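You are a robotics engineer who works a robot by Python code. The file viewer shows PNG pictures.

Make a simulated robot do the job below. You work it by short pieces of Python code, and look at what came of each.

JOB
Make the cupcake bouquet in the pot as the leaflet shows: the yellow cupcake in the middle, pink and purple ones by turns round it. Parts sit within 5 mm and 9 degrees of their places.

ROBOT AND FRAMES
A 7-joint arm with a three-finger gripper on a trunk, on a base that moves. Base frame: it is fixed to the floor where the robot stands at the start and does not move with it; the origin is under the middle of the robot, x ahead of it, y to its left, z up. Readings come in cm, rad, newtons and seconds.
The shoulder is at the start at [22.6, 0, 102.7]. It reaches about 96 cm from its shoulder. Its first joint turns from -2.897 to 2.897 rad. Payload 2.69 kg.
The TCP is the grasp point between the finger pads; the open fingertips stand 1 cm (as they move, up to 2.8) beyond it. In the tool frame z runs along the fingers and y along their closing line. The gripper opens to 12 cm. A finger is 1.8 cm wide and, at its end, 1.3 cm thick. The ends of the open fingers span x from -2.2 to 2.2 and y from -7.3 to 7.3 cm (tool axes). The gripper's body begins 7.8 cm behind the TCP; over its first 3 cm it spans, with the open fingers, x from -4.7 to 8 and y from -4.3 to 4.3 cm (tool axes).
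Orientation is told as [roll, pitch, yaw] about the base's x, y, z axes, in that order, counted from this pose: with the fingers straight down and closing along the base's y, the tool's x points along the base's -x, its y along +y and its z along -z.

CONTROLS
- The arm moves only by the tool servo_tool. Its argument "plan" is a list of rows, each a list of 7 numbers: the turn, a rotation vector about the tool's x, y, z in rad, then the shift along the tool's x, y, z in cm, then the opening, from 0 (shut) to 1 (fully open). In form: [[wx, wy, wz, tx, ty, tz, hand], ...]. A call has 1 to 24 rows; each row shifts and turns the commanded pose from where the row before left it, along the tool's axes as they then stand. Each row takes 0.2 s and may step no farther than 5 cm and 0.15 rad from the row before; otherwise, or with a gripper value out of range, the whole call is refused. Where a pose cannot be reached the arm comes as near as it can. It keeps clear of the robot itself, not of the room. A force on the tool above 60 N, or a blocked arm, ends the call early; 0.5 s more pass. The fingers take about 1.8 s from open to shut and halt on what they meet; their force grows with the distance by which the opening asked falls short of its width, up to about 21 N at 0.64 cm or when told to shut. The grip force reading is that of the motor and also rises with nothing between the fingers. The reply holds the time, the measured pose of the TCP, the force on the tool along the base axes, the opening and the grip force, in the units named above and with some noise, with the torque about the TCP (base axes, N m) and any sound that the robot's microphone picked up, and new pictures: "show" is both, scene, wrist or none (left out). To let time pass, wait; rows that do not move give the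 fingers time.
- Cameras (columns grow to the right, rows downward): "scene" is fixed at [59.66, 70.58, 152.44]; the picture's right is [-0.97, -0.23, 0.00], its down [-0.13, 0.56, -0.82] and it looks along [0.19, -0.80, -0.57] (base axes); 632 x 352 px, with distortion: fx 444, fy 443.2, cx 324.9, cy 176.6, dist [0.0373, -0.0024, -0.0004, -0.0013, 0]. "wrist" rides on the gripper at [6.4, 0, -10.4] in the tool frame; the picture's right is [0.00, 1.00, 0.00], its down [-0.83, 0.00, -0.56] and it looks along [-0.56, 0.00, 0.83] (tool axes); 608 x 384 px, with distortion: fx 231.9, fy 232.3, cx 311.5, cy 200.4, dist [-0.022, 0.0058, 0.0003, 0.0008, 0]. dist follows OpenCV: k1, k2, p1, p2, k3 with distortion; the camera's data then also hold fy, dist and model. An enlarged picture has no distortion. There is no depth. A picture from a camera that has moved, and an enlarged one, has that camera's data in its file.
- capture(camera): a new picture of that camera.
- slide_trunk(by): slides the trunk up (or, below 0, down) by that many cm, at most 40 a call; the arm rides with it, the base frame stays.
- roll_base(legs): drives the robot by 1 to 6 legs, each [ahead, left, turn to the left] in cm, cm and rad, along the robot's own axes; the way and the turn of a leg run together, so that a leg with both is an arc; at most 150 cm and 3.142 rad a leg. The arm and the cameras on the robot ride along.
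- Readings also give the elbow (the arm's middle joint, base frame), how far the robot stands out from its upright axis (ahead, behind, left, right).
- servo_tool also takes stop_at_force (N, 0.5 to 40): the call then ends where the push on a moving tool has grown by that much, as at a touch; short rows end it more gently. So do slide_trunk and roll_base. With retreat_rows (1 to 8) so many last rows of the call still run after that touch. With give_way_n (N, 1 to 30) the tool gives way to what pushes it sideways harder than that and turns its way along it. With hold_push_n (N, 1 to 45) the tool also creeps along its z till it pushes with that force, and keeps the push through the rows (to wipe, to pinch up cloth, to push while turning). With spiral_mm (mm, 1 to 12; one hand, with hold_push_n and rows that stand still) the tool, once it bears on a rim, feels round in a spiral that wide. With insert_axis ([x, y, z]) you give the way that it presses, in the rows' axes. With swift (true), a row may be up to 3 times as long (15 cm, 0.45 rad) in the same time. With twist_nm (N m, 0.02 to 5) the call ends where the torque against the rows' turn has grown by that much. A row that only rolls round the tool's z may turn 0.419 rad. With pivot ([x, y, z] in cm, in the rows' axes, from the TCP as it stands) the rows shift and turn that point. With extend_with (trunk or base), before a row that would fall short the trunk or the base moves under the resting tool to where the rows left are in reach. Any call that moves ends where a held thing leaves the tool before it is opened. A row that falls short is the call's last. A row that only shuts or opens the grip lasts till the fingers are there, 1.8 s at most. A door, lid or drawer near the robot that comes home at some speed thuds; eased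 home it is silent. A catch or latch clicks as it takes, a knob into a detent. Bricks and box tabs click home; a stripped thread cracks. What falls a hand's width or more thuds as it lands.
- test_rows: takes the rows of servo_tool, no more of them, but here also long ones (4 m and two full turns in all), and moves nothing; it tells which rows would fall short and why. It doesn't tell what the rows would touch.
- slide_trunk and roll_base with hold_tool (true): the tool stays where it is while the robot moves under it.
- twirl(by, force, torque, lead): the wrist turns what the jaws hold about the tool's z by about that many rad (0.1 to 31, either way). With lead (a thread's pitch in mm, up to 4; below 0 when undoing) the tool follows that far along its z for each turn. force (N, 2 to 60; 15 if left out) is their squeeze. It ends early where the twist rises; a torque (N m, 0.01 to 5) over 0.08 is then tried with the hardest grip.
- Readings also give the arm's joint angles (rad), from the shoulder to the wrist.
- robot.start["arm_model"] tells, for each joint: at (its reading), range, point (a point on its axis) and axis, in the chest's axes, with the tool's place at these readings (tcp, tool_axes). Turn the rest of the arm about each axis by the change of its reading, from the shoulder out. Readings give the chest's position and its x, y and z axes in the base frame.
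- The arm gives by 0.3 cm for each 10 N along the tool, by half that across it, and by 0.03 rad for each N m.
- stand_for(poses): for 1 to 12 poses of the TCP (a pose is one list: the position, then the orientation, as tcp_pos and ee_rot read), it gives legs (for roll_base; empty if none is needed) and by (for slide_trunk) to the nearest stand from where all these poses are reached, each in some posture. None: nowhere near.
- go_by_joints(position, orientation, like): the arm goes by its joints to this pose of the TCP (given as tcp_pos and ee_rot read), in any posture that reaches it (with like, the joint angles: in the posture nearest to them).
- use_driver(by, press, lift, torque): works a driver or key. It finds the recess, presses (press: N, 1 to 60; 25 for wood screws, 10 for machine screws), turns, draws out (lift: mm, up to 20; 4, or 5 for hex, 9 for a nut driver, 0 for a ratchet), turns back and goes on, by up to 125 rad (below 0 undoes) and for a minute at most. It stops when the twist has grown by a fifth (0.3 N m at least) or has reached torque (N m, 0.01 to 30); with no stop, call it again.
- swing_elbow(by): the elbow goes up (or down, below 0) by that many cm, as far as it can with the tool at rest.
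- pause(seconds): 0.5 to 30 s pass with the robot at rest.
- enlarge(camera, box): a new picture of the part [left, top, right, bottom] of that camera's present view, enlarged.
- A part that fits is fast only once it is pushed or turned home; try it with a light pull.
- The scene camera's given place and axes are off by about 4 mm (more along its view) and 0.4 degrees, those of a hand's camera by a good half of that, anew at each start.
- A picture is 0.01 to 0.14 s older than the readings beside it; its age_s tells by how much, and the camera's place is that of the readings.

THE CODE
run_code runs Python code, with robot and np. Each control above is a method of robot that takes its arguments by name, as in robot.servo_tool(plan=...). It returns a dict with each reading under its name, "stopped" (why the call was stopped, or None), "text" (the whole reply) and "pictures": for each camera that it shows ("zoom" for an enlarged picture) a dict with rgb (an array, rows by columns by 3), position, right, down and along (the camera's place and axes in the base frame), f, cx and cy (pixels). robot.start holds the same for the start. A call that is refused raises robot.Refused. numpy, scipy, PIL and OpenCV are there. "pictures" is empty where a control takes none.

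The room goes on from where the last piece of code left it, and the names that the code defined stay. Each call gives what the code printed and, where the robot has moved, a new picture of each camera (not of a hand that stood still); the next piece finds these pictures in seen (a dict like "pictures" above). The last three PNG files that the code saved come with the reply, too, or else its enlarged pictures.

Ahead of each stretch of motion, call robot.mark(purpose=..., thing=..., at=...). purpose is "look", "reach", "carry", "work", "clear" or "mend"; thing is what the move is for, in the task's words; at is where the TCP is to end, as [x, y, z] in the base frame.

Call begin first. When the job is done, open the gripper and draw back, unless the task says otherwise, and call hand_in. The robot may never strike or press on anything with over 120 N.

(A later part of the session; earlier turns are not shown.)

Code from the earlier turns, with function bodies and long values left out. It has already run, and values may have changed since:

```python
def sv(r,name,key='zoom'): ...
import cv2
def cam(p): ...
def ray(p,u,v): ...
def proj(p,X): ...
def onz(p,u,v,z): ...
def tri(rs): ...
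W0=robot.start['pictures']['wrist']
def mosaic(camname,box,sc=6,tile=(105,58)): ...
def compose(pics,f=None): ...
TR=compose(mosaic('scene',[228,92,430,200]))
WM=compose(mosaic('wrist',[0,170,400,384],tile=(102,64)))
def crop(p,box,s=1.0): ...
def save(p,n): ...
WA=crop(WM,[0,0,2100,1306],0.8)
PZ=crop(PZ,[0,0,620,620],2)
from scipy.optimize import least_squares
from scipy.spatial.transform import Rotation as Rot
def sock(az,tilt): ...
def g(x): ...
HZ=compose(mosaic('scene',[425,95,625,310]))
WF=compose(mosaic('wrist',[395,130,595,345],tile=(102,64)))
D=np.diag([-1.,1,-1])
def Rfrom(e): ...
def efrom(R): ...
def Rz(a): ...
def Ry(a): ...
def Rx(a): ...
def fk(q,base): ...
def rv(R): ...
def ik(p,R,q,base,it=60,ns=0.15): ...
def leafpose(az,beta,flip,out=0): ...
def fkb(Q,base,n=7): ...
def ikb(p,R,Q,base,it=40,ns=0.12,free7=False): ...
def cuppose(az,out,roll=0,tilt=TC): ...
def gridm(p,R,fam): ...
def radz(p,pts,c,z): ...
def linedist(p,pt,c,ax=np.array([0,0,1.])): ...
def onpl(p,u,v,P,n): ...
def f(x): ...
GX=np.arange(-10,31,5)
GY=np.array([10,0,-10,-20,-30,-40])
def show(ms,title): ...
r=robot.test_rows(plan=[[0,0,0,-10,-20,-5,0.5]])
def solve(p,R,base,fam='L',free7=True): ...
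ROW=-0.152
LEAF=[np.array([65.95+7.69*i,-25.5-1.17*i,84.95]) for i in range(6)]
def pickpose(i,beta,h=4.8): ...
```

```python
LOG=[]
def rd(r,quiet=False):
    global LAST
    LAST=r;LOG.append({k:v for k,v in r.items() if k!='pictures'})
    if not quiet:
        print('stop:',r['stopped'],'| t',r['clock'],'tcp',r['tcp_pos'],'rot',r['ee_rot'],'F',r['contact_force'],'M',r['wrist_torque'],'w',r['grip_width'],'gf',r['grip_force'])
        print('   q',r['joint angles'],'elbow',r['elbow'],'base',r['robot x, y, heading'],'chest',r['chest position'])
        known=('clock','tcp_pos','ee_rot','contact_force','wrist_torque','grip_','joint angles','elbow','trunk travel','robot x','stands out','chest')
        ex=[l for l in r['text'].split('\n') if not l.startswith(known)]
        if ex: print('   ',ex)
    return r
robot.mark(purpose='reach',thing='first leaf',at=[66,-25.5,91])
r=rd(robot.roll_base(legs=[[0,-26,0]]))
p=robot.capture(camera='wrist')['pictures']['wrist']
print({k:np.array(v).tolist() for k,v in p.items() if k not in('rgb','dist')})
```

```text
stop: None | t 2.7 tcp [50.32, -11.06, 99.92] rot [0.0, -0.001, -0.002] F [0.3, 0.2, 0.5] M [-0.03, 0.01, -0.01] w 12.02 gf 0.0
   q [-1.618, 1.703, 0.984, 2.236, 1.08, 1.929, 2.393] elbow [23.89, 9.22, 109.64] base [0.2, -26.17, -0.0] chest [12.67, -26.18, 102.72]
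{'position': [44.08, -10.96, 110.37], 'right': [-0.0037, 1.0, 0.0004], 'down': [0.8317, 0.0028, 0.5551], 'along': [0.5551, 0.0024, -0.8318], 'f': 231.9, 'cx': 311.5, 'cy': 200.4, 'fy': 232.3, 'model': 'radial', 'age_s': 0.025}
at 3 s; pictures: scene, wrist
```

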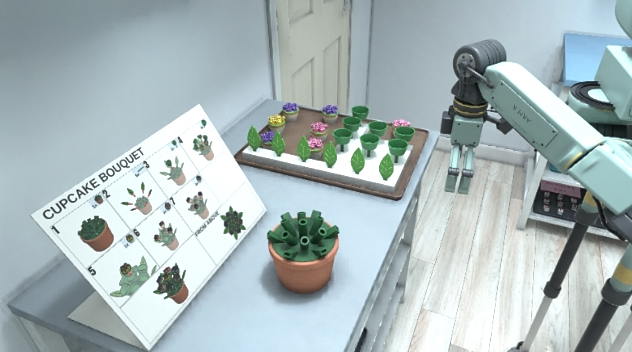

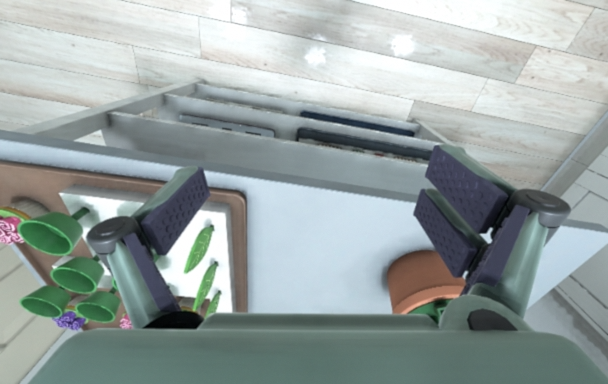

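```python
from scipy.interpolate import CubicSpline, PchipInterpolator
from scipy.spatial.transform import Slerp, RotationSpline
VIEWS={'W0':WM}
VIEWS['W1']=compose(mosaic('wrist',[0,160,500,330],tile=(102,64)))
def campose(p):
    R=np.array([p['right'],p['down'],p['along']],float).T
    U,_,Vt=np.linalg.svd(R);return np.array(p['position'],float),U@Vt
MOBS=[]
def addM(r,p):
    c,Rc=campose(p);R=Rfrom(r['ee_rot']);MOBS.append(np.r_[R.T@(c-np.array(r['tcp_pos'])),Rot.from_matrix(R.T@Rc).as_rotvec()])
addM(robot.start,W0);addM(LAST,p)
def Mount():
    m=np.mean(MOBS,0);return m[:3],Rot.from_rotvec(m[3:]).as_matrix()
def toolof(p):
    c,Rc=campose(p);m,Rm=Mount();R=Rc@Rm.T;return c-R@m,R
def now():
    return toolof(robot.capture(camera='wrist')['pictures']['wrist'])
def mkrows(start,poses,hands):
    p,R=start;rows=[]
    for (p2,R2),h in zip(poses,hands):
        rows.append([*map(float,Rot.from_matrix(R.T@R2).as_rotvec()),*map(float,R.T@(p2-p)),float(np.clip(h,0,1))]);p,R=p2,R2
    return rows
def dense(wps,n=400):
    P=np.array([w[0] for w in wps]);Rs=Rot.from_matrix(np.array([w[1] for w in wps]))
    d=np.maximum(np.linalg.norm(np.diff(P,axis=0),axis=1)/4.5,(Rs[:-1].inv()*Rs[1:]).magnitude()/0.14)
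    u=np.r_[0,np.cumsum(np.maximum(d,0.3))];uu=np.linspace(0,u[-1],n)
    if len(wps)==2: return P[0]+np.outer(uu/u[-1],P[1]-P[0]),Slerp(u,Rs)(uu)
    return PchipInterpolator(u,P)(uu),RotationSpline(u,Rs)(uu)
def timed(PP,RR,vmax=4.2,wmax=0.14,ease=True):
    c=np.maximum(np.linalg.norm(np.diff(PP,axis=0),axis=1)/vmax,(RR[:-1].inv()*RR[1:]).magnitude()/wmax);s=np.r_[0,np.cumsum(c+1e-9)]
    n=max(1,int(np.ceil(s[-1])))
    while True:
        w=np.ones(n)
        if ease and n>=3: w[0]=w[-1]=0.5
        if ease and n>=7: w[0]=w[-1]=0.35;w[1]=w[-2]=0.7
        if w.sum()>=s[-1]:break
        n+=1
    ss=np.cumsum(w)/w.sum()*s[-1];ii=np.clip(np.interp(ss,s,np.arange(len(s))),0,len(s)-1)
    Ps=np.stack([np.interp(ii,np.arange(len(s)),PP[:,k]) for k in range(3)],1);Rs=Slerp(np.arange(len(s)),RR)(ii).as_matrix()
    return list(zip(Ps,Rs))
def plan(wps,**k): return timed(*dense(wps),**k)
def test(start,poses):
    idx=np.unique(np.round(np.linspace(0,len(poses)-1,min(24,len(poses)))).astype(int))
    return robot.test_rows(plan=mkrows(start,[poses[i] for i in idx],[0.5]*len(idx)))['text']
def run(poses,hand,quiet=False,**k):
    global CMD,HAND
    hands=list(hand) if np.ndim(hand) else [hand]*len(poses)
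    rows=mkrows(CMD,poses,hands);nch=int(np.ceil(len(rows)/24));sz=int(np.ceil(len(rows)/nch))
    for i in range(0,len(rows),sz):
        r=rd(robot.servo_tool(plan=rows[i:i+sz],**k),quiet=quiet or i+sz<len(rows))
        if r['stopped']:break
    pw=robot.capture(camera='wrist')['pictures']['wrist']
    if not r['stopped']: addM(r,pw)
    m=toolof(pw);HAND=hands[-1]
    tgt=poses[-1]
    print('   at',m[0],'miss',m[0]-tgt[0],'rot miss mrad',(1000*rv(m[1]@tgt[1].T)).round(0), 'STOPPED '+str(r['stopped']) if r['stopped'] else '')
    CMD=m if r['stopped'] else tgt
    return r
CMD=now();print(CMD[0],efrom(CMD[1]),np.array(MOBS))
pp,Rp=pickpose(0,-25)
pre=(pp-Rp[:,2]*9+np.array([-0.2,-1.3,0]),Rp)
P1=plan([CMD,pre]);print(len(P1),test(CMD,P1))
r=run(P1,0.35)
VIEWS['W2']=compose(mosaic('wrist',[0,0,608,330],tile=(152,96)))
save(crop(VIEWS['W2'],[300,0,1900,1340]),'a.png')
```

```text
[ 50.37 -11.08 100.  ] [ 0. -0. -0.] [[  6.34   0.13 -10.3   -0.46  -0.46   1.51]
 [  6.23   0.09 -10.46  -0.46  -0.46   1.52]]
6 every row is in reach
stop: None | t 4.5 tcp [61.03, -26.17, 99.56] rot [0.003, -0.433, -0.154] F [0.2, 0.3, -0.6] M [0.02, -0.02, 0.0] w 4.17 gf 0.1
   q [-1.337, 1.855, 1.065, 2.354, 1.368, 1.459, 2.168] elbow [33.28, 5.98, 114.13] base [0.2, -26.2, -0.0] chest [12.52, -26.3, 102.45]
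    ["joints allow a turn about the tool's z of: [0.873, -1.571]"]
   at [ 61.   -26.21  99.43] miss [-0.28 -0.1  -0.02] rot miss mrad [ 4.  1. -2.]
at 4 s; pictures: scene, wrist, a.png
```

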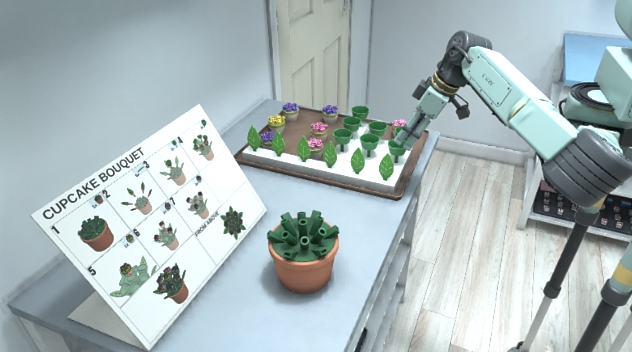

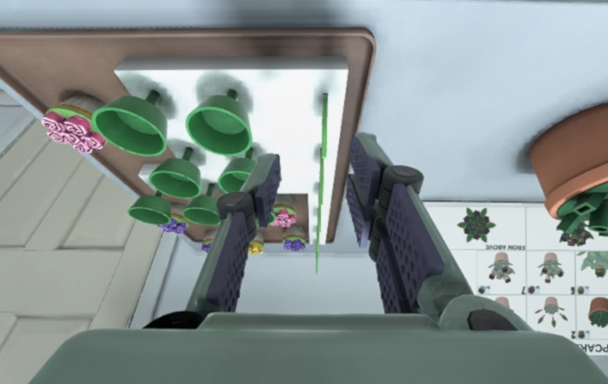

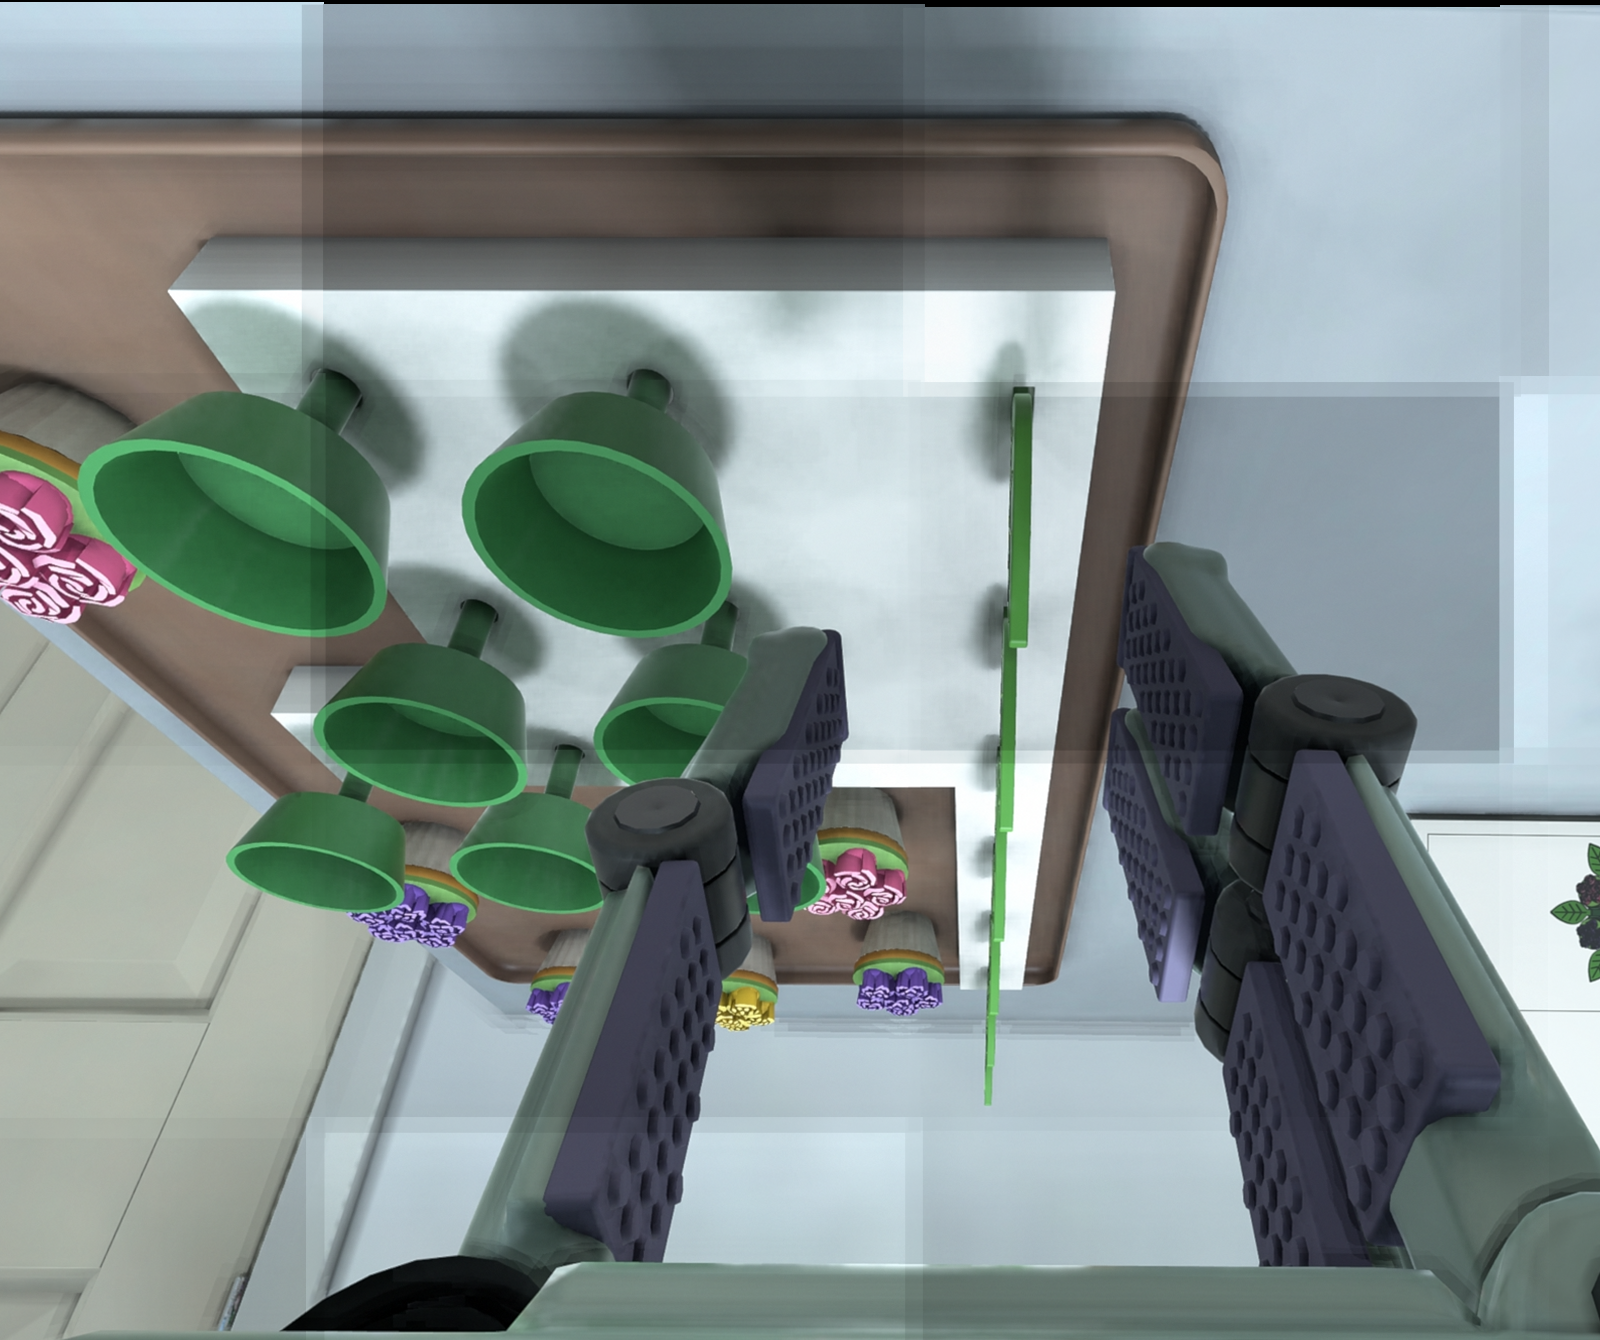

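```python
Z=compose(mosaic('wrist',[280,85,375,205],tile=(102,64)))
im=Z['rgb'][:, 170:330]
save(cv2.resize(im,None,fx=8,fy=1.6,interpolation=cv2.INTER_CUBIC),'a.png')
W2P=compose(mosaic('wrist',[506,100,600,245],tile=(102,64)));save(W2P,'b.png')
print(LAST['text'])
```

```text
clock: 4.5
tcp_pos: [61.03, -26.17, 99.56]
ee_rot: [0.003, -0.433, -0.154]
contact_force: [0.2, 0.3, -0.6]
wrist_torque: [0.02, -0.02, 0.0]
grip_width: 4.17
grip_force: 0.1
joint angles: [-1.337, 1.855, 1.065, 2.354, 1.368, 1.459, 2.168]
elbow: [33.28, 5.98, 114.13]
joints allow a turn about the tool's z of: [0.873, -1.571]
trunk travel left (down, up): [-60.4, 0.9]
robot x, y, heading: [0.2, -26.2, -0.0]
stands out: [64.7, 30.6, 39.2, 30.6]
chest position: [12.52, -26.3, 102.45]
chest axes: [[1.0, -0.0015, 0.0], [0.0015, 1.0, 0.0], [0.0, 0.0, 1.0]]
at 4 s; pictures: a.png, b.png
```

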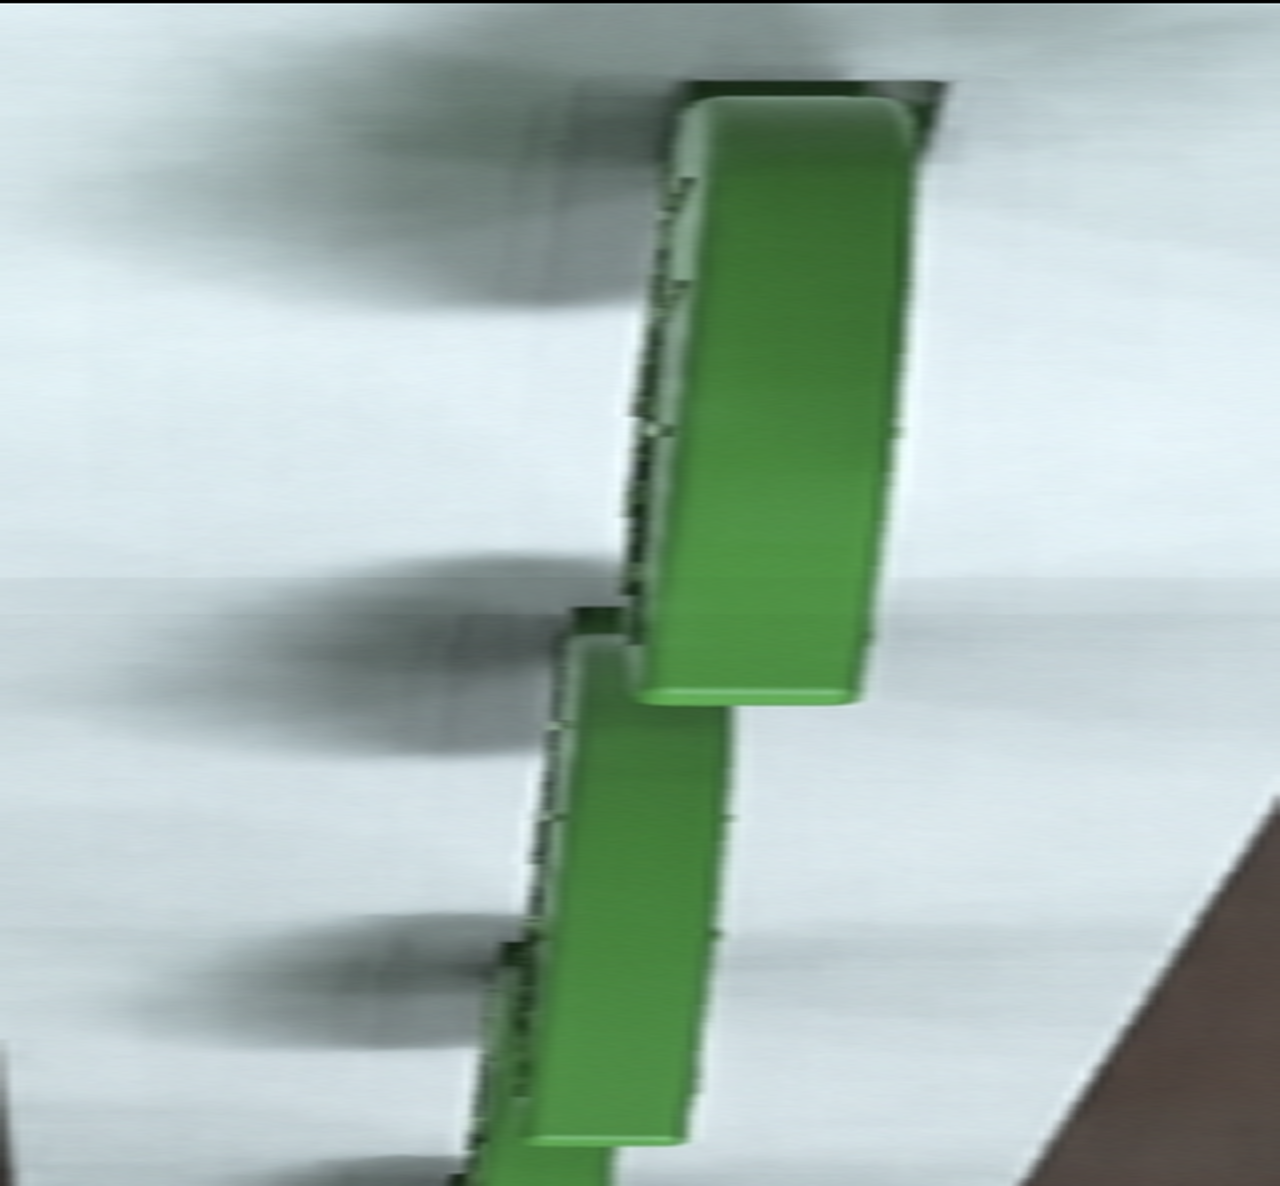

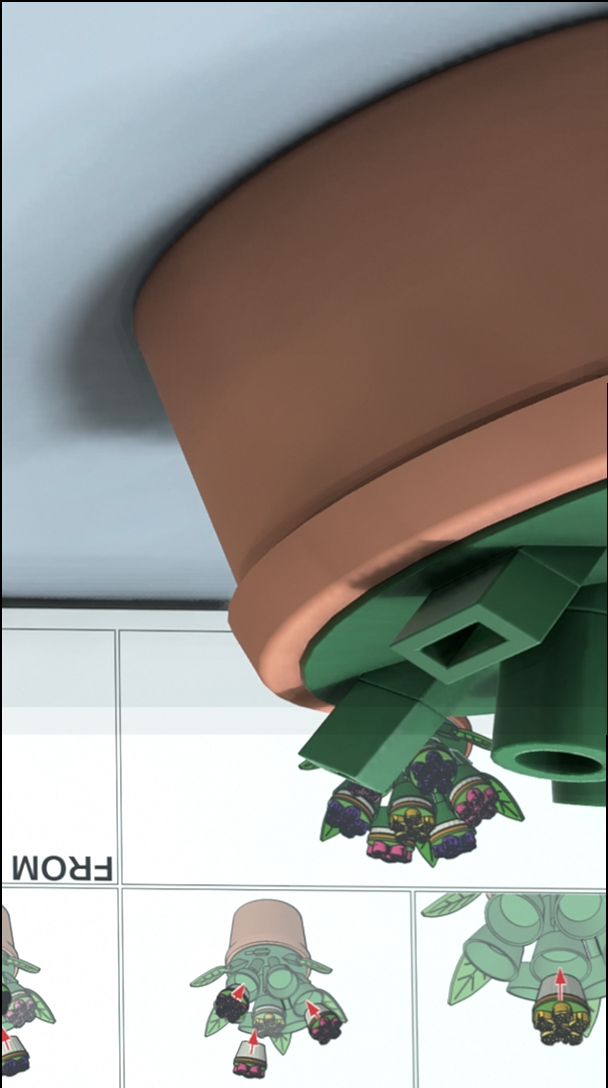

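```python
from scipy.ndimage import map_coordinates, gaussian_filter
CAL={'s':np.zeros(6),'w':np.zeros(6)}
def kind(p): return 's' if abs(p['position'][2]-152.44)<0.01 else 'w'
def corr(p,d=None,extra=None):
    d=CAL[kind(p)] if d is None else d
    if extra is not None:d=d+extra
    if '_R' not in p: p['_c'],p['_R']=campose(p)
    c,R=p['_c'],p['_R'];R2=R@Rot.from_rotvec(d[3:]).as_matrix()
    q=dict(p);q.update(position=c+R@d[:3],right=R2[:,0],down=R2[:,1],along=R2[:,2]);return q
PS=dict(cx=78.64,cy=8.12,z=0.,az=np.radians(110),zc=96.39,rr=4.11,zr=95.35,tc=np.radians(26),Ro=0.82,Ri=0.51,rl=6.75,zl=93.9,tl=np.radians(54),w=0.82,h=0.5,wi=0.57,hi=0.27)
def potframes(S):
    C=np.array([S['cx'],S['cy'],S['z']])
    rs=[(C+[0,0,S['zc']],np.array([0,1.,0]),np.array([0,0,1.]),np.array([-1.,0,0]))]
    for k in range(6):
        r,t,a,n=sock(S['az']+k*np.pi/3,S['tc']);rs.append((C+S['rr']*r+[0,0,S['zr']],t,a,n))
    ls=[]
    for k in range(6):
        r,t,a,n=sock(S['az']+np.pi/6+k*np.pi/3,S['tl']);ls.append((C+S['rl']*r+[0,0,S['zl']],t,a,n))
    return rs,ls
def seg(A,B,n,m=0.12):
    s=np.linspace(m,1-m,n)[:,None];return A+(B-A)*s,np.tile((B-A)/np.linalg.norm(B-A),(n,1))
def circ(c,e1,e2,R,n):
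    th=np.arange(n)[:,None]*2*np.pi/n;return c+R*(np.cos(th)*e1+np.sin(th)*e2),-np.sin(th)*e1+np.cos(th)*e2
def sil(c,a,R,L0,L1,cam,n,R1=None):
    v=cam-c;v=v-a*(v@a);d=np.linalg.norm(v);v/=d;u=np.cross(a,v);o=[]
    R1=R if R1 is None else R1
    k=(R-R1)/(L1-L0);cs=np.clip((R+k*(((cam-c)@a)+L0))/d,-1,1);sn=np.sqrt(1-cs*cs)
    for sg in(1,-1):
        e=cs*v+sg*sn*u;o.append(seg(c-a*L0+R*e,c-a*L1+R1*e,n,0.05))
    return o
def cat(E): return np.concatenate([e[0] for e in E]),np.concatenate([e[1] for e in E])
def potedges(S,cam):
    rs,ls=potframes(S);E=[]
    for c,t,a,n in rs:
        E+=[circ(c,t,n,S['Ro'],20),circ(c,t,n,S['Ri'],16)]+sil(c,a,S['Ro'],0.1,2.9,cam,8)
    for c,t,a,n in ls:
        for w,h in((S['w'],S['h']),(S['wi'],S['hi'])):
            K=[c+w*t+h*n,c-w*t+h*n,c-w*t-h*n,c+w*t-h*n]
            for i in range(4):
                E.append(seg(K[i],K[(i+1)%4],5 if i%2==0 else 3,0.2))
                if w==S['w']:E.append(seg(K[i],K[i]-2.3*a,7))
    return cat(E)
def occ_box(X,cam,c,Rm,lo,hi):
    o=(X-c)@Rm;d=(cam-X)@Rm;d/=np.linalg.norm(d,axis=1)[:,None]
    d=np.where(np.abs(d)<1e-9,1e-9,d);t1=(np.array(lo)-o)/d;t2=(np.array(hi)-o)/d
    tn=np.minimum(t1,t2).max(1);tf=np.maximum(t1,t2).min(1)
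    return (tf>np.maximum(tn,0))&(tn<np.linalg.norm(cam-X,axis=1))
def occ_cyl(X,cam,c,a,R,lo,hi):
    o=X-c;d=cam-X;d/=np.linalg.norm(d,axis=1)[:,None];oz=o@a;dz=d@a;dz=np.where(np.abs(dz)<1e-9,1e-9,dz)
    op=o-np.outer(oz,a);dp=d-np.outer(dz,a);A=(dp*dp).sum(1)+1e-12;B=(op*dp).sum(1);Cq=(op*op).sum(1)-R*R;disc=B*B-A*Cq;sq=np.sqrt(np.maximum(disc,0))
    t1=(lo-oz)/dz;t2=(hi-oz)/dz
    tn=np.maximum((-B-sq)/A,np.minimum(t1,t2));tf=np.minimum((-B+sq)/A,np.maximum(t1,t2))
    return (disc>0)&(tf>np.maximum(tn,0))
def potocc(S,X,cam,g=0.03):
    rs,ls=potframes(S);o=np.zeros(len(X),bool)
    for c,t,a,n in rs:o|=occ_cyl(X,cam,c,a,S['Ro']-g,-5,-g)
    for c,t,a,n in ls:o|=occ_box(X,cam,c,np.stack([t,n,a],1),[-S['w']+g,-S['h']+g,-4],[S['w']-g,S['h']-g,-g])
    o|=occ_cyl(X,cam,np.array([S['cx'],S['cy'],S['z']]),np.array([0,0,1.]),7.2,82,91.9)
    return o
def handocc(X,cam,tool,w):
    p,R=tool;o=occ_box(X,cam,p,R,[-5,-4.5,-9],[3.4,4.5,-7.6])
    o|=occ_box(X,cam,p,R,[-2.4,w/2-.15,-7.8],[2.4,max(w/2+2.2,3.5),2.9])|occ_box(X,cam,p,R,[-1.15,-max(w/2+2.2,3.5),-7.8],[1.15,-w/2+.15,2.9])
    return o
def gimg(p):
    if '_g' not in p: p['_g']=gaussian_filter(np.sqrt(p['rgb'].astype(np.float32)+5),(0.9,0.9,0))
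    return p['_g']
def findedges(p,pc,X,T,rng_px,thr=0.06):
    uv=proj(pc,X);tv=proj(pc,X+0.01*T)-uv;tv/=np.linalg.norm(tv,axis=1)[:,None]+1e-12;nv=np.c_[-tv[:,1],tv[:,0]]
    g=gimg(p);Hh,Ww=g.shape[:2];s=np.arange(-rng_px-1,rng_px+1.01,0.5)
    ins=(uv[:,0]>rng_px+6)&(uv[:,0]<Ww-rng_px-6)&(uv[:,1]>rng_px+6)&(uv[:,1]<Hh-rng_px-6)&((X-pc['position'])@pc['along']>1)
    pr=0
    for k in(-1.5,0,1.5):
        pts=uv[:,None]+nv[:,None]*s[None,:,None]+k*tv[:,None]
        pr=pr+np.stack([map_coordinates(g[...,c],[pts[...,1],pts[...,0]],order=1) for c in range(3)],-1)/3
    gr=np.linalg.norm(pr[:,2:]-pr[:,:-2],axis=2);ss=s[1:-1]
    lm=np.zeros_like(gr,bool);lm[:,1:-1]=(gr[:,1:-1]>=gr[:,:-2])&(gr[:,1:-1]>=gr[:,2:])
    sc=np.sqrt(gr)*lm*np.exp(-0.5*(ss/(0.7*rng_px))**2);i=sc.argmax(1).clip(1,len(ss)-2);ar=np.arange(len(X))
    a,b,c=gr[ar,i-1],gr[ar,i],gr[ar,i+1];off=ss[i]+0.5*np.clip(0.5*(a-c)/(a-2*b+c-1e-9),-1,1)
    return uv+nv*off[:,None],nv,ins&(b>thr)&(sc.max(1)>0)
def overlay(p,X,name=None,s=1,box=None,col=(255,0,0),pc=None,extra=None):
    pc=pc or corr(p);uv=proj(pc,X)
    if box is None: box=[max(0,uv[:,0].min()-30),max(0,uv[:,1].min()-30),uv[:,0].max()+30,uv[:,1].max()+30]
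    box=[int(b) for b in box];im=np.ascontiguousarray(crop(p,box,s)['rgb'])
    for u,v in (uv-box[:2]+0.5)*s-0.5: cv2.circle(im,(int(u*16),int(v*16)),16,col,-1,cv2.LINE_AA,4)
    if extra is not None:
        for u,v in (proj(pc,extra)-box[:2]+0.5)*s-0.5: cv2.circle(im,(int(u*16),int(v*16)),16,(0,0,255),-1,cv2.LINE_AA,4)
    if name: save(im,name)
    return im
W2c=crop(VIEWS['W2'],[300,0,1900,1340])
W1c=crop(VIEWS['W1'],[0,0,1600,1080]);save(W1c,'a.png')
```

```text
at 4 s; pictures: a.png
```

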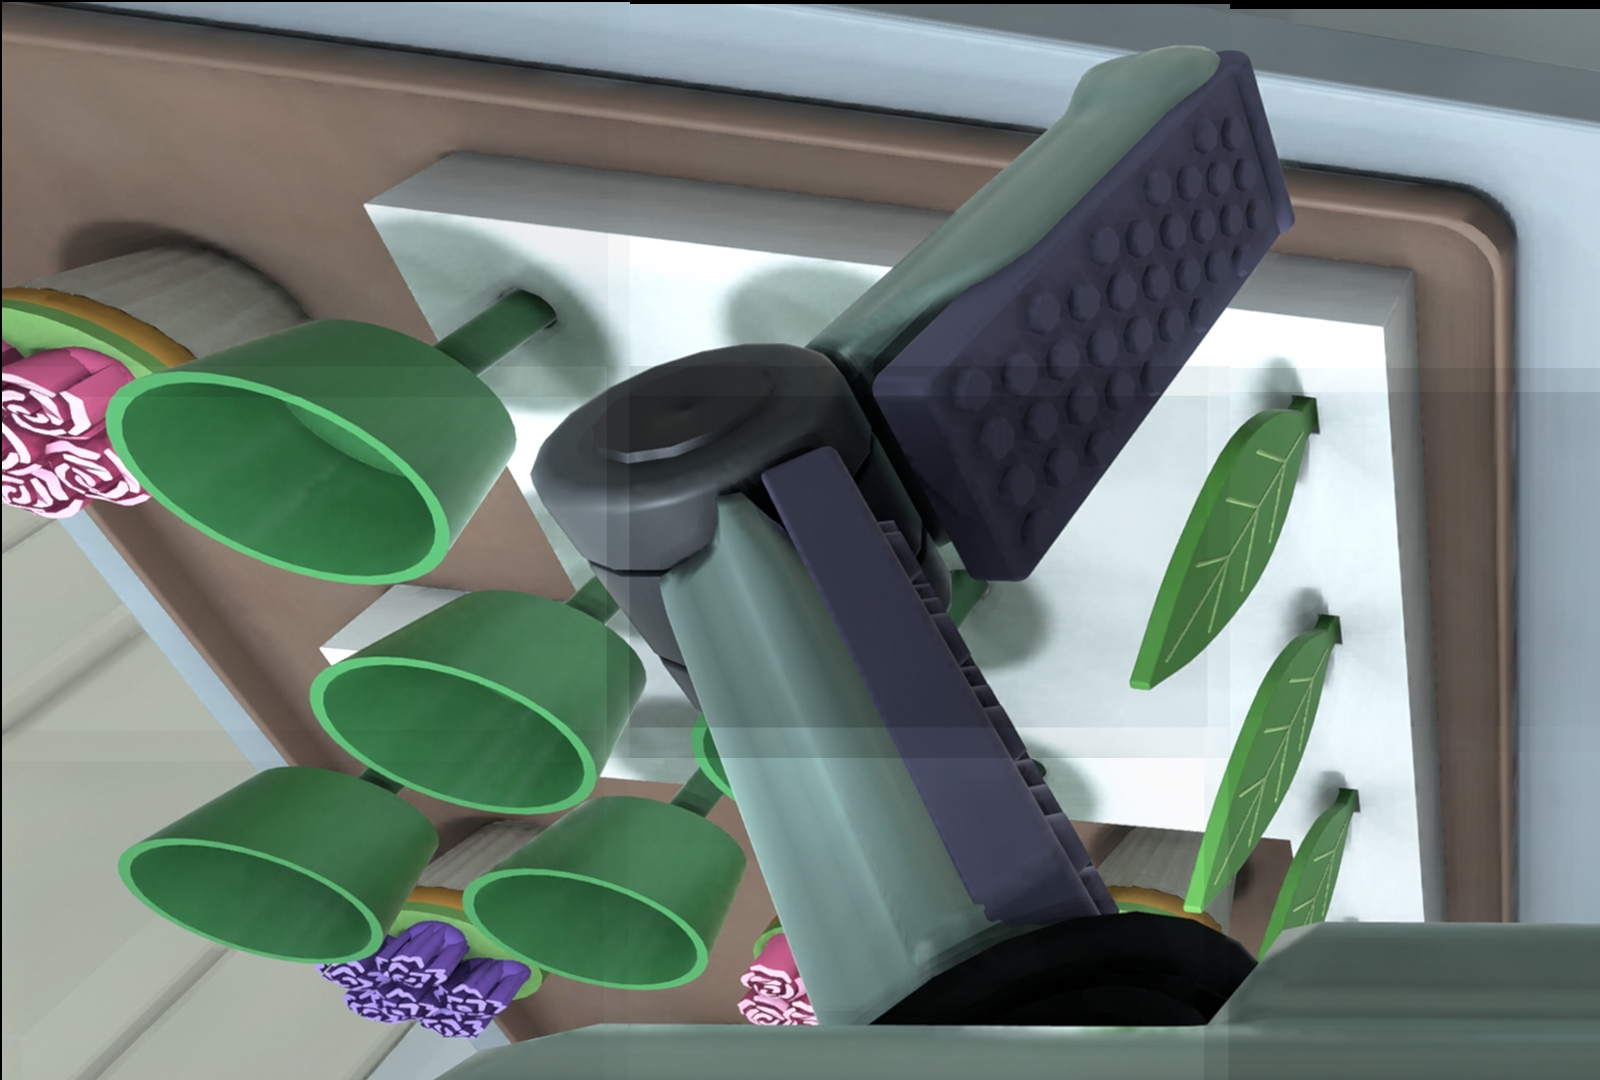

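```python
PTS={'At':[(WA,208,208),(W1c,1384,326),(W2c,1116,291),(TR,1001,571)],
'Ab':[(WA,281,162),(W1c,1413,270),(W2c,1107,238),(TR,995,612)],
'Bt':[(W1c,363,204),(W2c,167,291),(TR,1116,324)],'Bb':[(W1c,454,151),(W2c,211,237)],
'Ct':[(W1c,319,649),(W2c,270,714),(TR,846,192)],'Dt':[(W1c,1290,840),(W2c,955,787),(TR,581,421)],
'E1':[(W2c,1023,989),(TR,85,365)],'E2':[(W2c,960,989),(TR,127,324)],
'L1':[(W1c,1140,686),(W2c,1018.5,644),(TR,963,369)],'L2':[(WA,25,671),(W1c,1193,909),(W2c,1006,828),(TR,786,333)],
'L3':[(WA,170,806),(W2c,999,939),(TR,617,297)],'L4':[(W2c,993,1013),(TR,455,265)],'L5':[(W2c,990,1066),(TR,299,234)],'L6':[(W2c,988,1103),(TR,148,203)],
's200':[(WA,1178,678),(PZ,987,345)],'s260a':[(W2P,446,685),(PZ,697,121)],'s260b':[(W2P,535,640),(PZ,785,143)],'s260c':[(W2P,480,603),(PZ,800,160)]}
def ptres(ds,dw,out=None):
    res=[]
    for n,obs in PTS.items():
        cs=[corr(p,ds if kind(p)=='s' else dw) for p,u,v in obs]
        X,_=tri([ray(c,u,v) for c,(p,u,v) in zip(cs,obs)])
        rr=[]
        for c,(p,u,v) in zip(cs,obs):
            o,d=ray(c,u,v);e=np.cross(X-o,d);rr.append(e/0.03)
        res+=rr
        if out is not None: out[n]=X;print(n,X,[round(float(np.linalg.norm(e)*0.03),2) for e in rr])
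    return np.concatenate(res)
SIG=np.array([.4,.4,.6,.007,.007,.007,.2,.2,.25,.004,.004,.004])
s=least_squares(lambda x:np.r_[ptres(x[:6],x[6:]),x/SIG],np.zeros(12),x_scale=SIG,loss='soft_l1')
PX={};ptres(s.x[:6],s.x[6:],PX);print(s.x[:3],s.x[3:6]*1000,s.x[6:9],s.x[9:]*1000)
print('sd',np.sqrt(np.diag(np.linalg.inv(s.jac.T@s.jac)))/SIG)
CAL['s']=s.x[:6];CAL['w']=s.x[6:]
```

```text
At [ 63.27 -22.95  84.18] [0.03, 0.01, 0.0, 0.03]
Ab [ 63.27 -22.98  81.86] [0.02, 0.02, 0.02, 0.05]
Bt [ 59.96 -44.73  84.23] [0.04, 0.02, 0.05]
Bb [ 59.86 -44.52  82.11] [0.01, 0.01]
Ct [ 74.98 -55.46  83.92] [0.01, 0.05, 0.04]
Dt [ 83.51 -30.03  84.2 ] [0.04, 0.01, 0.04]
E1 [107.92 -29.51  84.12] [0.03, 0.03]
E2 [107.36 -33.57  84.1 ] [0.03, 0.03]
L1 [ 65.91 -25.72  92.34] [0.04, 0.02, 0.03]
L2 [ 73.67 -26.88  92.3 ] [0.02, 0.04, 0.03, 0.01]
L3 [ 81.41 -28.05  92.28] [0.06, 0.02, 0.07]
L4 [ 89.15 -29.23  92.29] [0.0, 0.0]
L5 [ 96.88 -30.35  92.29] [0.03, 0.03]
L6 [104.66 -31.5   92.22] [0.04, 0.04]
s200 [72.34  6.21 93.13] [0.01, 0.01]
s260a [78.32  2.32 93.7 ] [0.02, 0.02]
s260b [76.68  2.54 93.66] [0.01, 0.01]
s260c [76.56  2.   92.88] [0.0, 0.0]
[ 0.1  0.3 -0.9] [-5.6  -2.42 -2.59] [-0.01 -0.34  0.11] [ 1.44 -0.58 -1.59]
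sd [0.74 0.5  0.56 0.26 0.43 0.41 0.97 0.55 0.35 0.8  0.37 0.23]
at 4 s; pictures: none, as the robot has not moved
```

```python
tool=toolof(W2c);c=corr(W2c)
def intool(c,tool,u,v,ax,val):
    o,d=ray(c,u,v);o=tool[1].T@(o-tool[0]);d=tool[1].T@d;return o+d*(val-o[ax])/d[ax]
print('cam in tool',tool[1].T@(c['position']-tool[0]))
for n,uv,x in [('L tip near',(838,632),0.9),('L tip far',(847,735),-0.9),('L heel near',(770,795),0.9),('L heel far',(790,917),-0.9),('R tip near',(1129,551),2.2),('R tip far',(1119,655),0.4),('R2 tip near',(1113,712),-0.4),('R2 tip far',(1104,800),-2.2),('R heel near',(1218,700),2.2),('R heel far',(1196,830),0.4)]:
    print(n,intool(c,tool,*uv,0,x))
for uv in [(580,1264),(1425,1270)]: print(intool(c,tool,*uv,2,-7.8))
LEAF=[PX['L%d'%(i+1)]-[0,0,8.15] for i in range(6)]
e=LEAF[5]-LEAF[0];print('row',np.arctan2(e[1],e[0]))
print('leaf1 tip in tool',tool[1].T@(PX['L1']-tool[0]))
```

```text
cam in tool [  6.56   0.08 -10.04]
L tip near [ 0.9  -1.94  3.63]
L tip far [-0.9  -1.91  3.56]
L heel near [ 0.9  -2.15 -1.15]
L heel far [-0.9  -2.1  -1.16]
R tip near [2.2  2.51 3.69]
R tip far [0.4  2.58 3.95]
R2 tip near [-0.4   2.49  3.48]
R2 tip far [-2.2   2.52  3.61]
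R heel near [ 2.2   2.74 -1.28]
R heel far [ 0.4   2.8  -1.08]
[ 2.73 -1.57 -7.8 ]
[ 2.71  2.09 -7.8 ]
row -0.14807958918424485
leaf1 tip in tool [-1.34  1.21  8.44]
at 4 s; pictures: none, as the robot has not moved
```

```python
np.set_printoptions(precision=3)
for i in range(3):
    r=robot.pause(seconds=0.5);p=robot.capture(camera='wrist')['pictures']['wrist'];addM(r,p)
    print(r['tcp_pos'],r['ee_rot'],r['joint angles'],r['chest position'],'|',p['position'],np.array(p['along']).tolist(),np.array(p['right']).tolist())
print(np.array(MOBS))
print(W2c['position'],W2c['along'].tolist())
```

```text
[61.02, -26.17, 99.57] [0.001, -0.435, -0.154] [-1.339, 1.855, 1.063, 2.356, 1.37, 1.459, 2.168] [12.53, -26.3, 102.45] | [ 51.04 -24.59 106.11] [0.8449, -0.1264, -0.5198] [0.1489, 0.9888, 0.0015]
[61.02, -26.17, 99.57] [0.001, -0.435, -0.154] [-1.339, 1.855, 1.063, 2.356, 1.37, 1.459, 2.168] [12.53, -26.3, 102.44] | [ 51.04 -24.58 106.11] [0.8448, -0.1265, -0.52] [0.1489, 0.9888, 0.0013]
[61.02, -26.17, 99.57] [0.001, -0.435, -0.154] [-1.339, 1.855, 1.063, 2.356, 1.37, 1.459, 2.168] [12.53, -26.3, 102.44] | [ 51.04 -24.58 106.11] [0.8448, -0.1264, -0.52] [0.1489, 0.9888, 0.0014]
[[  6.34    0.134 -10.296  -0.462  -0.458   1.515]
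 [  6.23    0.088 -10.456  -0.462  -0.458   1.516]
 [  6.418   0.051 -10.194  -0.463  -0.46    1.518]
 [  6.407   0.041 -10.189  -0.464  -0.459   1.518]
 [  6.409   0.051 -10.19   -0.464  -0.459   1.518]
 [  6.409   0.051 -10.19   -0.464  -0.459   1.518]]
[ 51.05 -24.6  106.12] [0.8442, -0.1258, -0.5211]
at 6 s; pictures: scene, wrist
```

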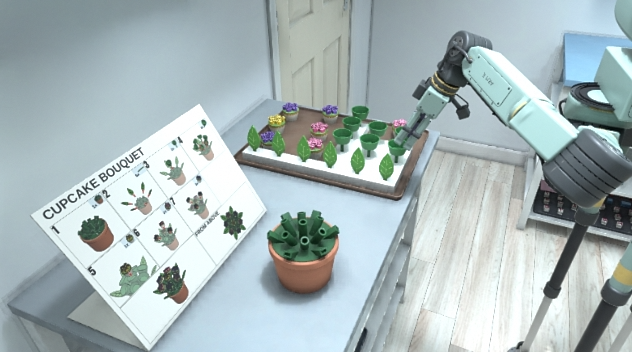

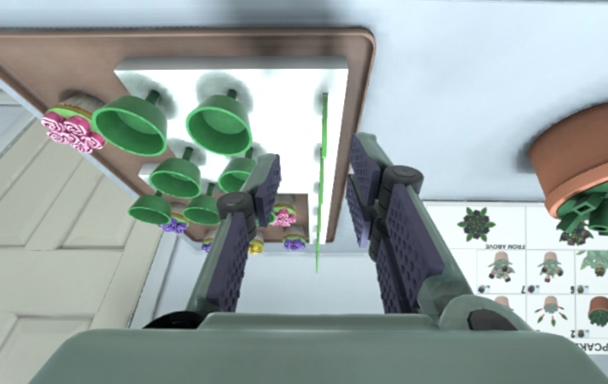

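```python
MOBS=MOBS[:3]
def Mount():
    m=np.mean(MOBS,0);n=len(MOBS);w=n/(n+8);return np.clip(w*m[:3]+(1-w)*np.array([6.4,0,-10.4]),[6.35,-.05,-10.45],[6.45,.05,-10.35]),Rot.from_rotvec(m[3:]).as_matrix()
print(Mount()[0])
WFc=crop(WF,[0,0,WF['rgb'].shape[1],WF['rgb'].shape[0]],0.7)
for d in ([-0.25,0,0,0,0,0],np.r_[-0.25,CAL['w'][1:]]):
  print(d)
  for V,y,pts in [(W1c,-6.01,[(1246,54),(1295,224),(905,385),(1030,576)]),(WFc,6.01,[(164,70),(124,201),(108,251),(75,356),(432,272),(352,432),(306,498),(245,613)])]:
    c=corr(V,np.array(d,float));tl_=toolof(V)
    print(np.array([intool(c,tl_,*uv,1,y) for uv in pts])[:,[0,2]].T)
```

```text
[  6.381   0.025 -10.377]
[-0.25, 0, 0, 0, 0, 0]
[[ 0.987 -0.822  1.218 -0.595]
 [ 0.829  0.847 -4.094 -3.889]]
[[ 2.259  0.464 -0.314 -2.126  2.347  0.698 -0.226 -1.911]
 [ 0.84   0.818  0.826  0.83  -3.934 -3.995 -3.897 -3.907]]
[-0.25  -0.344  0.106  0.001 -0.001 -0.002]
[[ 1.235 -0.573  1.453 -0.36 ]
 [ 1.086  1.11  -3.821 -3.612]]
[[ 2.501  0.704 -0.075 -1.887  2.587  0.937  0.013 -1.67 ]
 [ 1.156  1.133  1.141  1.144 -3.635 -3.695 -3.597 -3.606]]
at 6 s; pictures: none, as the robot has not moved
```

```python
VN={}   # per-view pose noise, keyed by given position
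def vkey(p): return tuple(np.round(p['position'],2))
def corr(p,d=None,extra=None):
    d=CAL[kind(p)] if d is None else d
    e=VN.get(vkey(p)) if extra is None else extra
    if e is not None:d=d+e
    if '_R' not in p: p['_c'],p['_R']=campose(p)
    c,R=p['_c'],p['_R'];R2=R@Rot.from_rotvec(d[3:]).as_matrix()
    q=dict(p);q.update(position=c+R@d[:3],right=R2[:,0],down=R2[:,1],along=R2[:,2]);return q
keys=[vkey(WA),vkey(W1c),vkey(W2c)]
SN=np.array([.07,.07,.07,.0015,.0015,.0015])
SIG=np.array([.3,.3,.5,.006,.006,.006,.04,.05,.06,.003,.003,.003]);MU=np.r_[np.zeros(6),-0.25,0.02,0.11,0,0,0]
def f(x):
    for i,k in enumerate(keys):VN[k]=x[12+6*i:18+6*i]
    return np.r_[ptres(x[:6],x[6:12]),(x[:12]-MU)/SIG,x[12:]/np.tile(SN,3)]
s=least_squares(f,np.r_[MU,np.zeros(18)],x_scale=np.r_[SIG,np.tile(SN,3)]);f(s.x)
ptres(s.x[:6],s.x[6:12],PX);print(s.x[:3],s.x[3:6]*1000,s.x[6:9],s.x[9:12]*1000);print(s.x[12:].reshape(3,6)*[1,1,1,1e3,1e3,1e3],s.cost)
CAL['s']=s.x[:6];CAL['w']=s.x[6:12]
def truetool(p):   # hand pose that goes with the corrected camera
    c,Rc=campose(corr(p));d=CAL['w'];Rc=Rc@Rot.from_rotvec(d[3:]).as_matrix().T;c=c-Rc@d[:3]
    m,Rm=Mount();R=Rc@Rm.T;return c-R@m,R
tt=truetool(W2c);print('true tool',tt[0],efrom(tt[1]),'cmd',CMD[0],efrom(CMD[1]))
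print('leaf1 tip in tool',tt[1].T@(PX['L1']-tt[0]))
```

```text
At [ 63.459 -23.231  84.52 ] [0.03, 0.01, 0.01, 0.03]
Ab [ 63.468 -23.266  82.208] [0.01, 0.01, 0.03, 0.05]
Bt [ 60.143 -45.008  84.512] [0.02, 0.03, 0.04]
Bb [ 60.087 -44.895  82.306] [0.0, 0.0]
Ct [ 75.103 -55.727  84.252] [0.01, 0.03, 0.03]
Dt [ 83.604 -30.339  84.567] [0.02, 0.01, 0.03]
E1 [107.922 -29.842  84.499] [0.03, 0.03]
E2 [107.356 -33.889  84.486] [0.03, 0.03]
L1 [ 66.074 -25.993  92.651] [0.02, 0.01, 0.03]
L2 [ 73.796 -27.165  92.629] [0.02, 0.01, 0.02, 0.01]
L3 [ 81.507 -28.332  92.636] [0.03, 0.02, 0.05]
L4 [ 89.21  -29.519  92.63 ] [0.01, 0.01]
L5 [ 96.908 -30.648  92.638] [0.03, 0.03]
L6 [104.658 -31.809  92.571] [0.04, 0.04]
s200 [72.491  5.899 93.508] [0.01, 0.01]
s260a [78.46   1.925 94.003] [0.02, 0.02]
s260b [76.83   2.144 93.968] [0.01, 0.01]
s260c [76.708  1.607 93.191] [0.0, 0.0]
[ 0.02  -0.052 -0.317] [-4.505 -2.082 -1.091] [-0.249  0.009  0.121] [-0.288 -2.664 -0.123]
[[-0.018  0.002 -0.028 -0.926 -0.352  0.798]
 [-0.025 -0.045  0.002 -0.617 -0.341  0.832]
 [ 0.047  0.021  0.04   1.47   0.026 -1.661]] 19.633989993395033
true tool [ 61.126 -26.118  99.373] [ 0.003 -0.433 -0.154] cmd [ 61.28  -26.115  99.447] [ 0.    -0.436 -0.152]
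leaf1 tip in tool [-1.6    0.862  8.147]
at 6 s; pictures: none, as the robot has not moved
```

```python
ROW=-0.149
LEAF=[PX['L%d'%(i+1)]-[0,0,8.13] for i in range(6)]
def pickpose(i,beta,h=4.6):
    R=Rz(ROW)@D@Ry(np.radians(beta));return LEAF[i]+[0,0,h]-R[:,2]*1.5,R
def tocmd(tgt,tt):   # command that takes the true hand from tt to tgt
    return tgt[0]+(CMD[0]-tt[0]), tgt[1]@tt[1].T@CMD[1]
pk=pickpose(0,-25);g=(tocmd(pk,tt)[0],pk[1])
mid=(g[0]-g[1][:,2]*5,g[1])
P=plan([CMD,mid,g],vmax=2.2);print(len(P),test(CMD,P))
r=run(P,np.linspace(0.33,0.17,len(P)))
Z=compose(mosaic('wrist',[260,60,362,240],tile=(102,64)));save(Z,'a.png')
ZS=robot.enlarge(camera='scene',box=[345,125,450,183])['pictures']['zoom'];save(ZS,'b.png')
tt=truetool(Z);print(tt[0],pk[0])
c=corr(Z);print('centre line px',proj(c,[tt[0]+tt[1]@[x,0,z] for x,z in[(1.9,3),(0,-2),(2.3,5.5)]]))
```

```text
6 every row is in reach
stop: None | t 7.7 tcp [65.4, -25.95, 90.46] rot [0.004, -0.437, -0.147] F [-0.3, 0.7, -0.4] M [0.0, 0.0, 0.0] w 2.03 gf 0.2
   q [-1.267, 1.775, 1.353, 2.347, 1.639, 1.337, 2.142] elbow [36.36, 6.12, 110.34] base [0.2, -26.2, -0.0] chest [12.53, -26.3, 102.44]
    ["joints allow a turn about the tool's z of: [0.873, -5.236]"]
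   at [ 65.477 -25.911  90.544] miss [-0.123 -0.015 -0.01 ] rot miss mrad [ 1. -0.  1.] 
[ 65.477 -25.911  90.544] [ 65.447 -25.899  90.481]
centre line px [[333.967 464.891]
 [338.511 929.854]
 [331.778 356.253]]
at 8 s; pictures: scene, wrist, a.png, b.png
```

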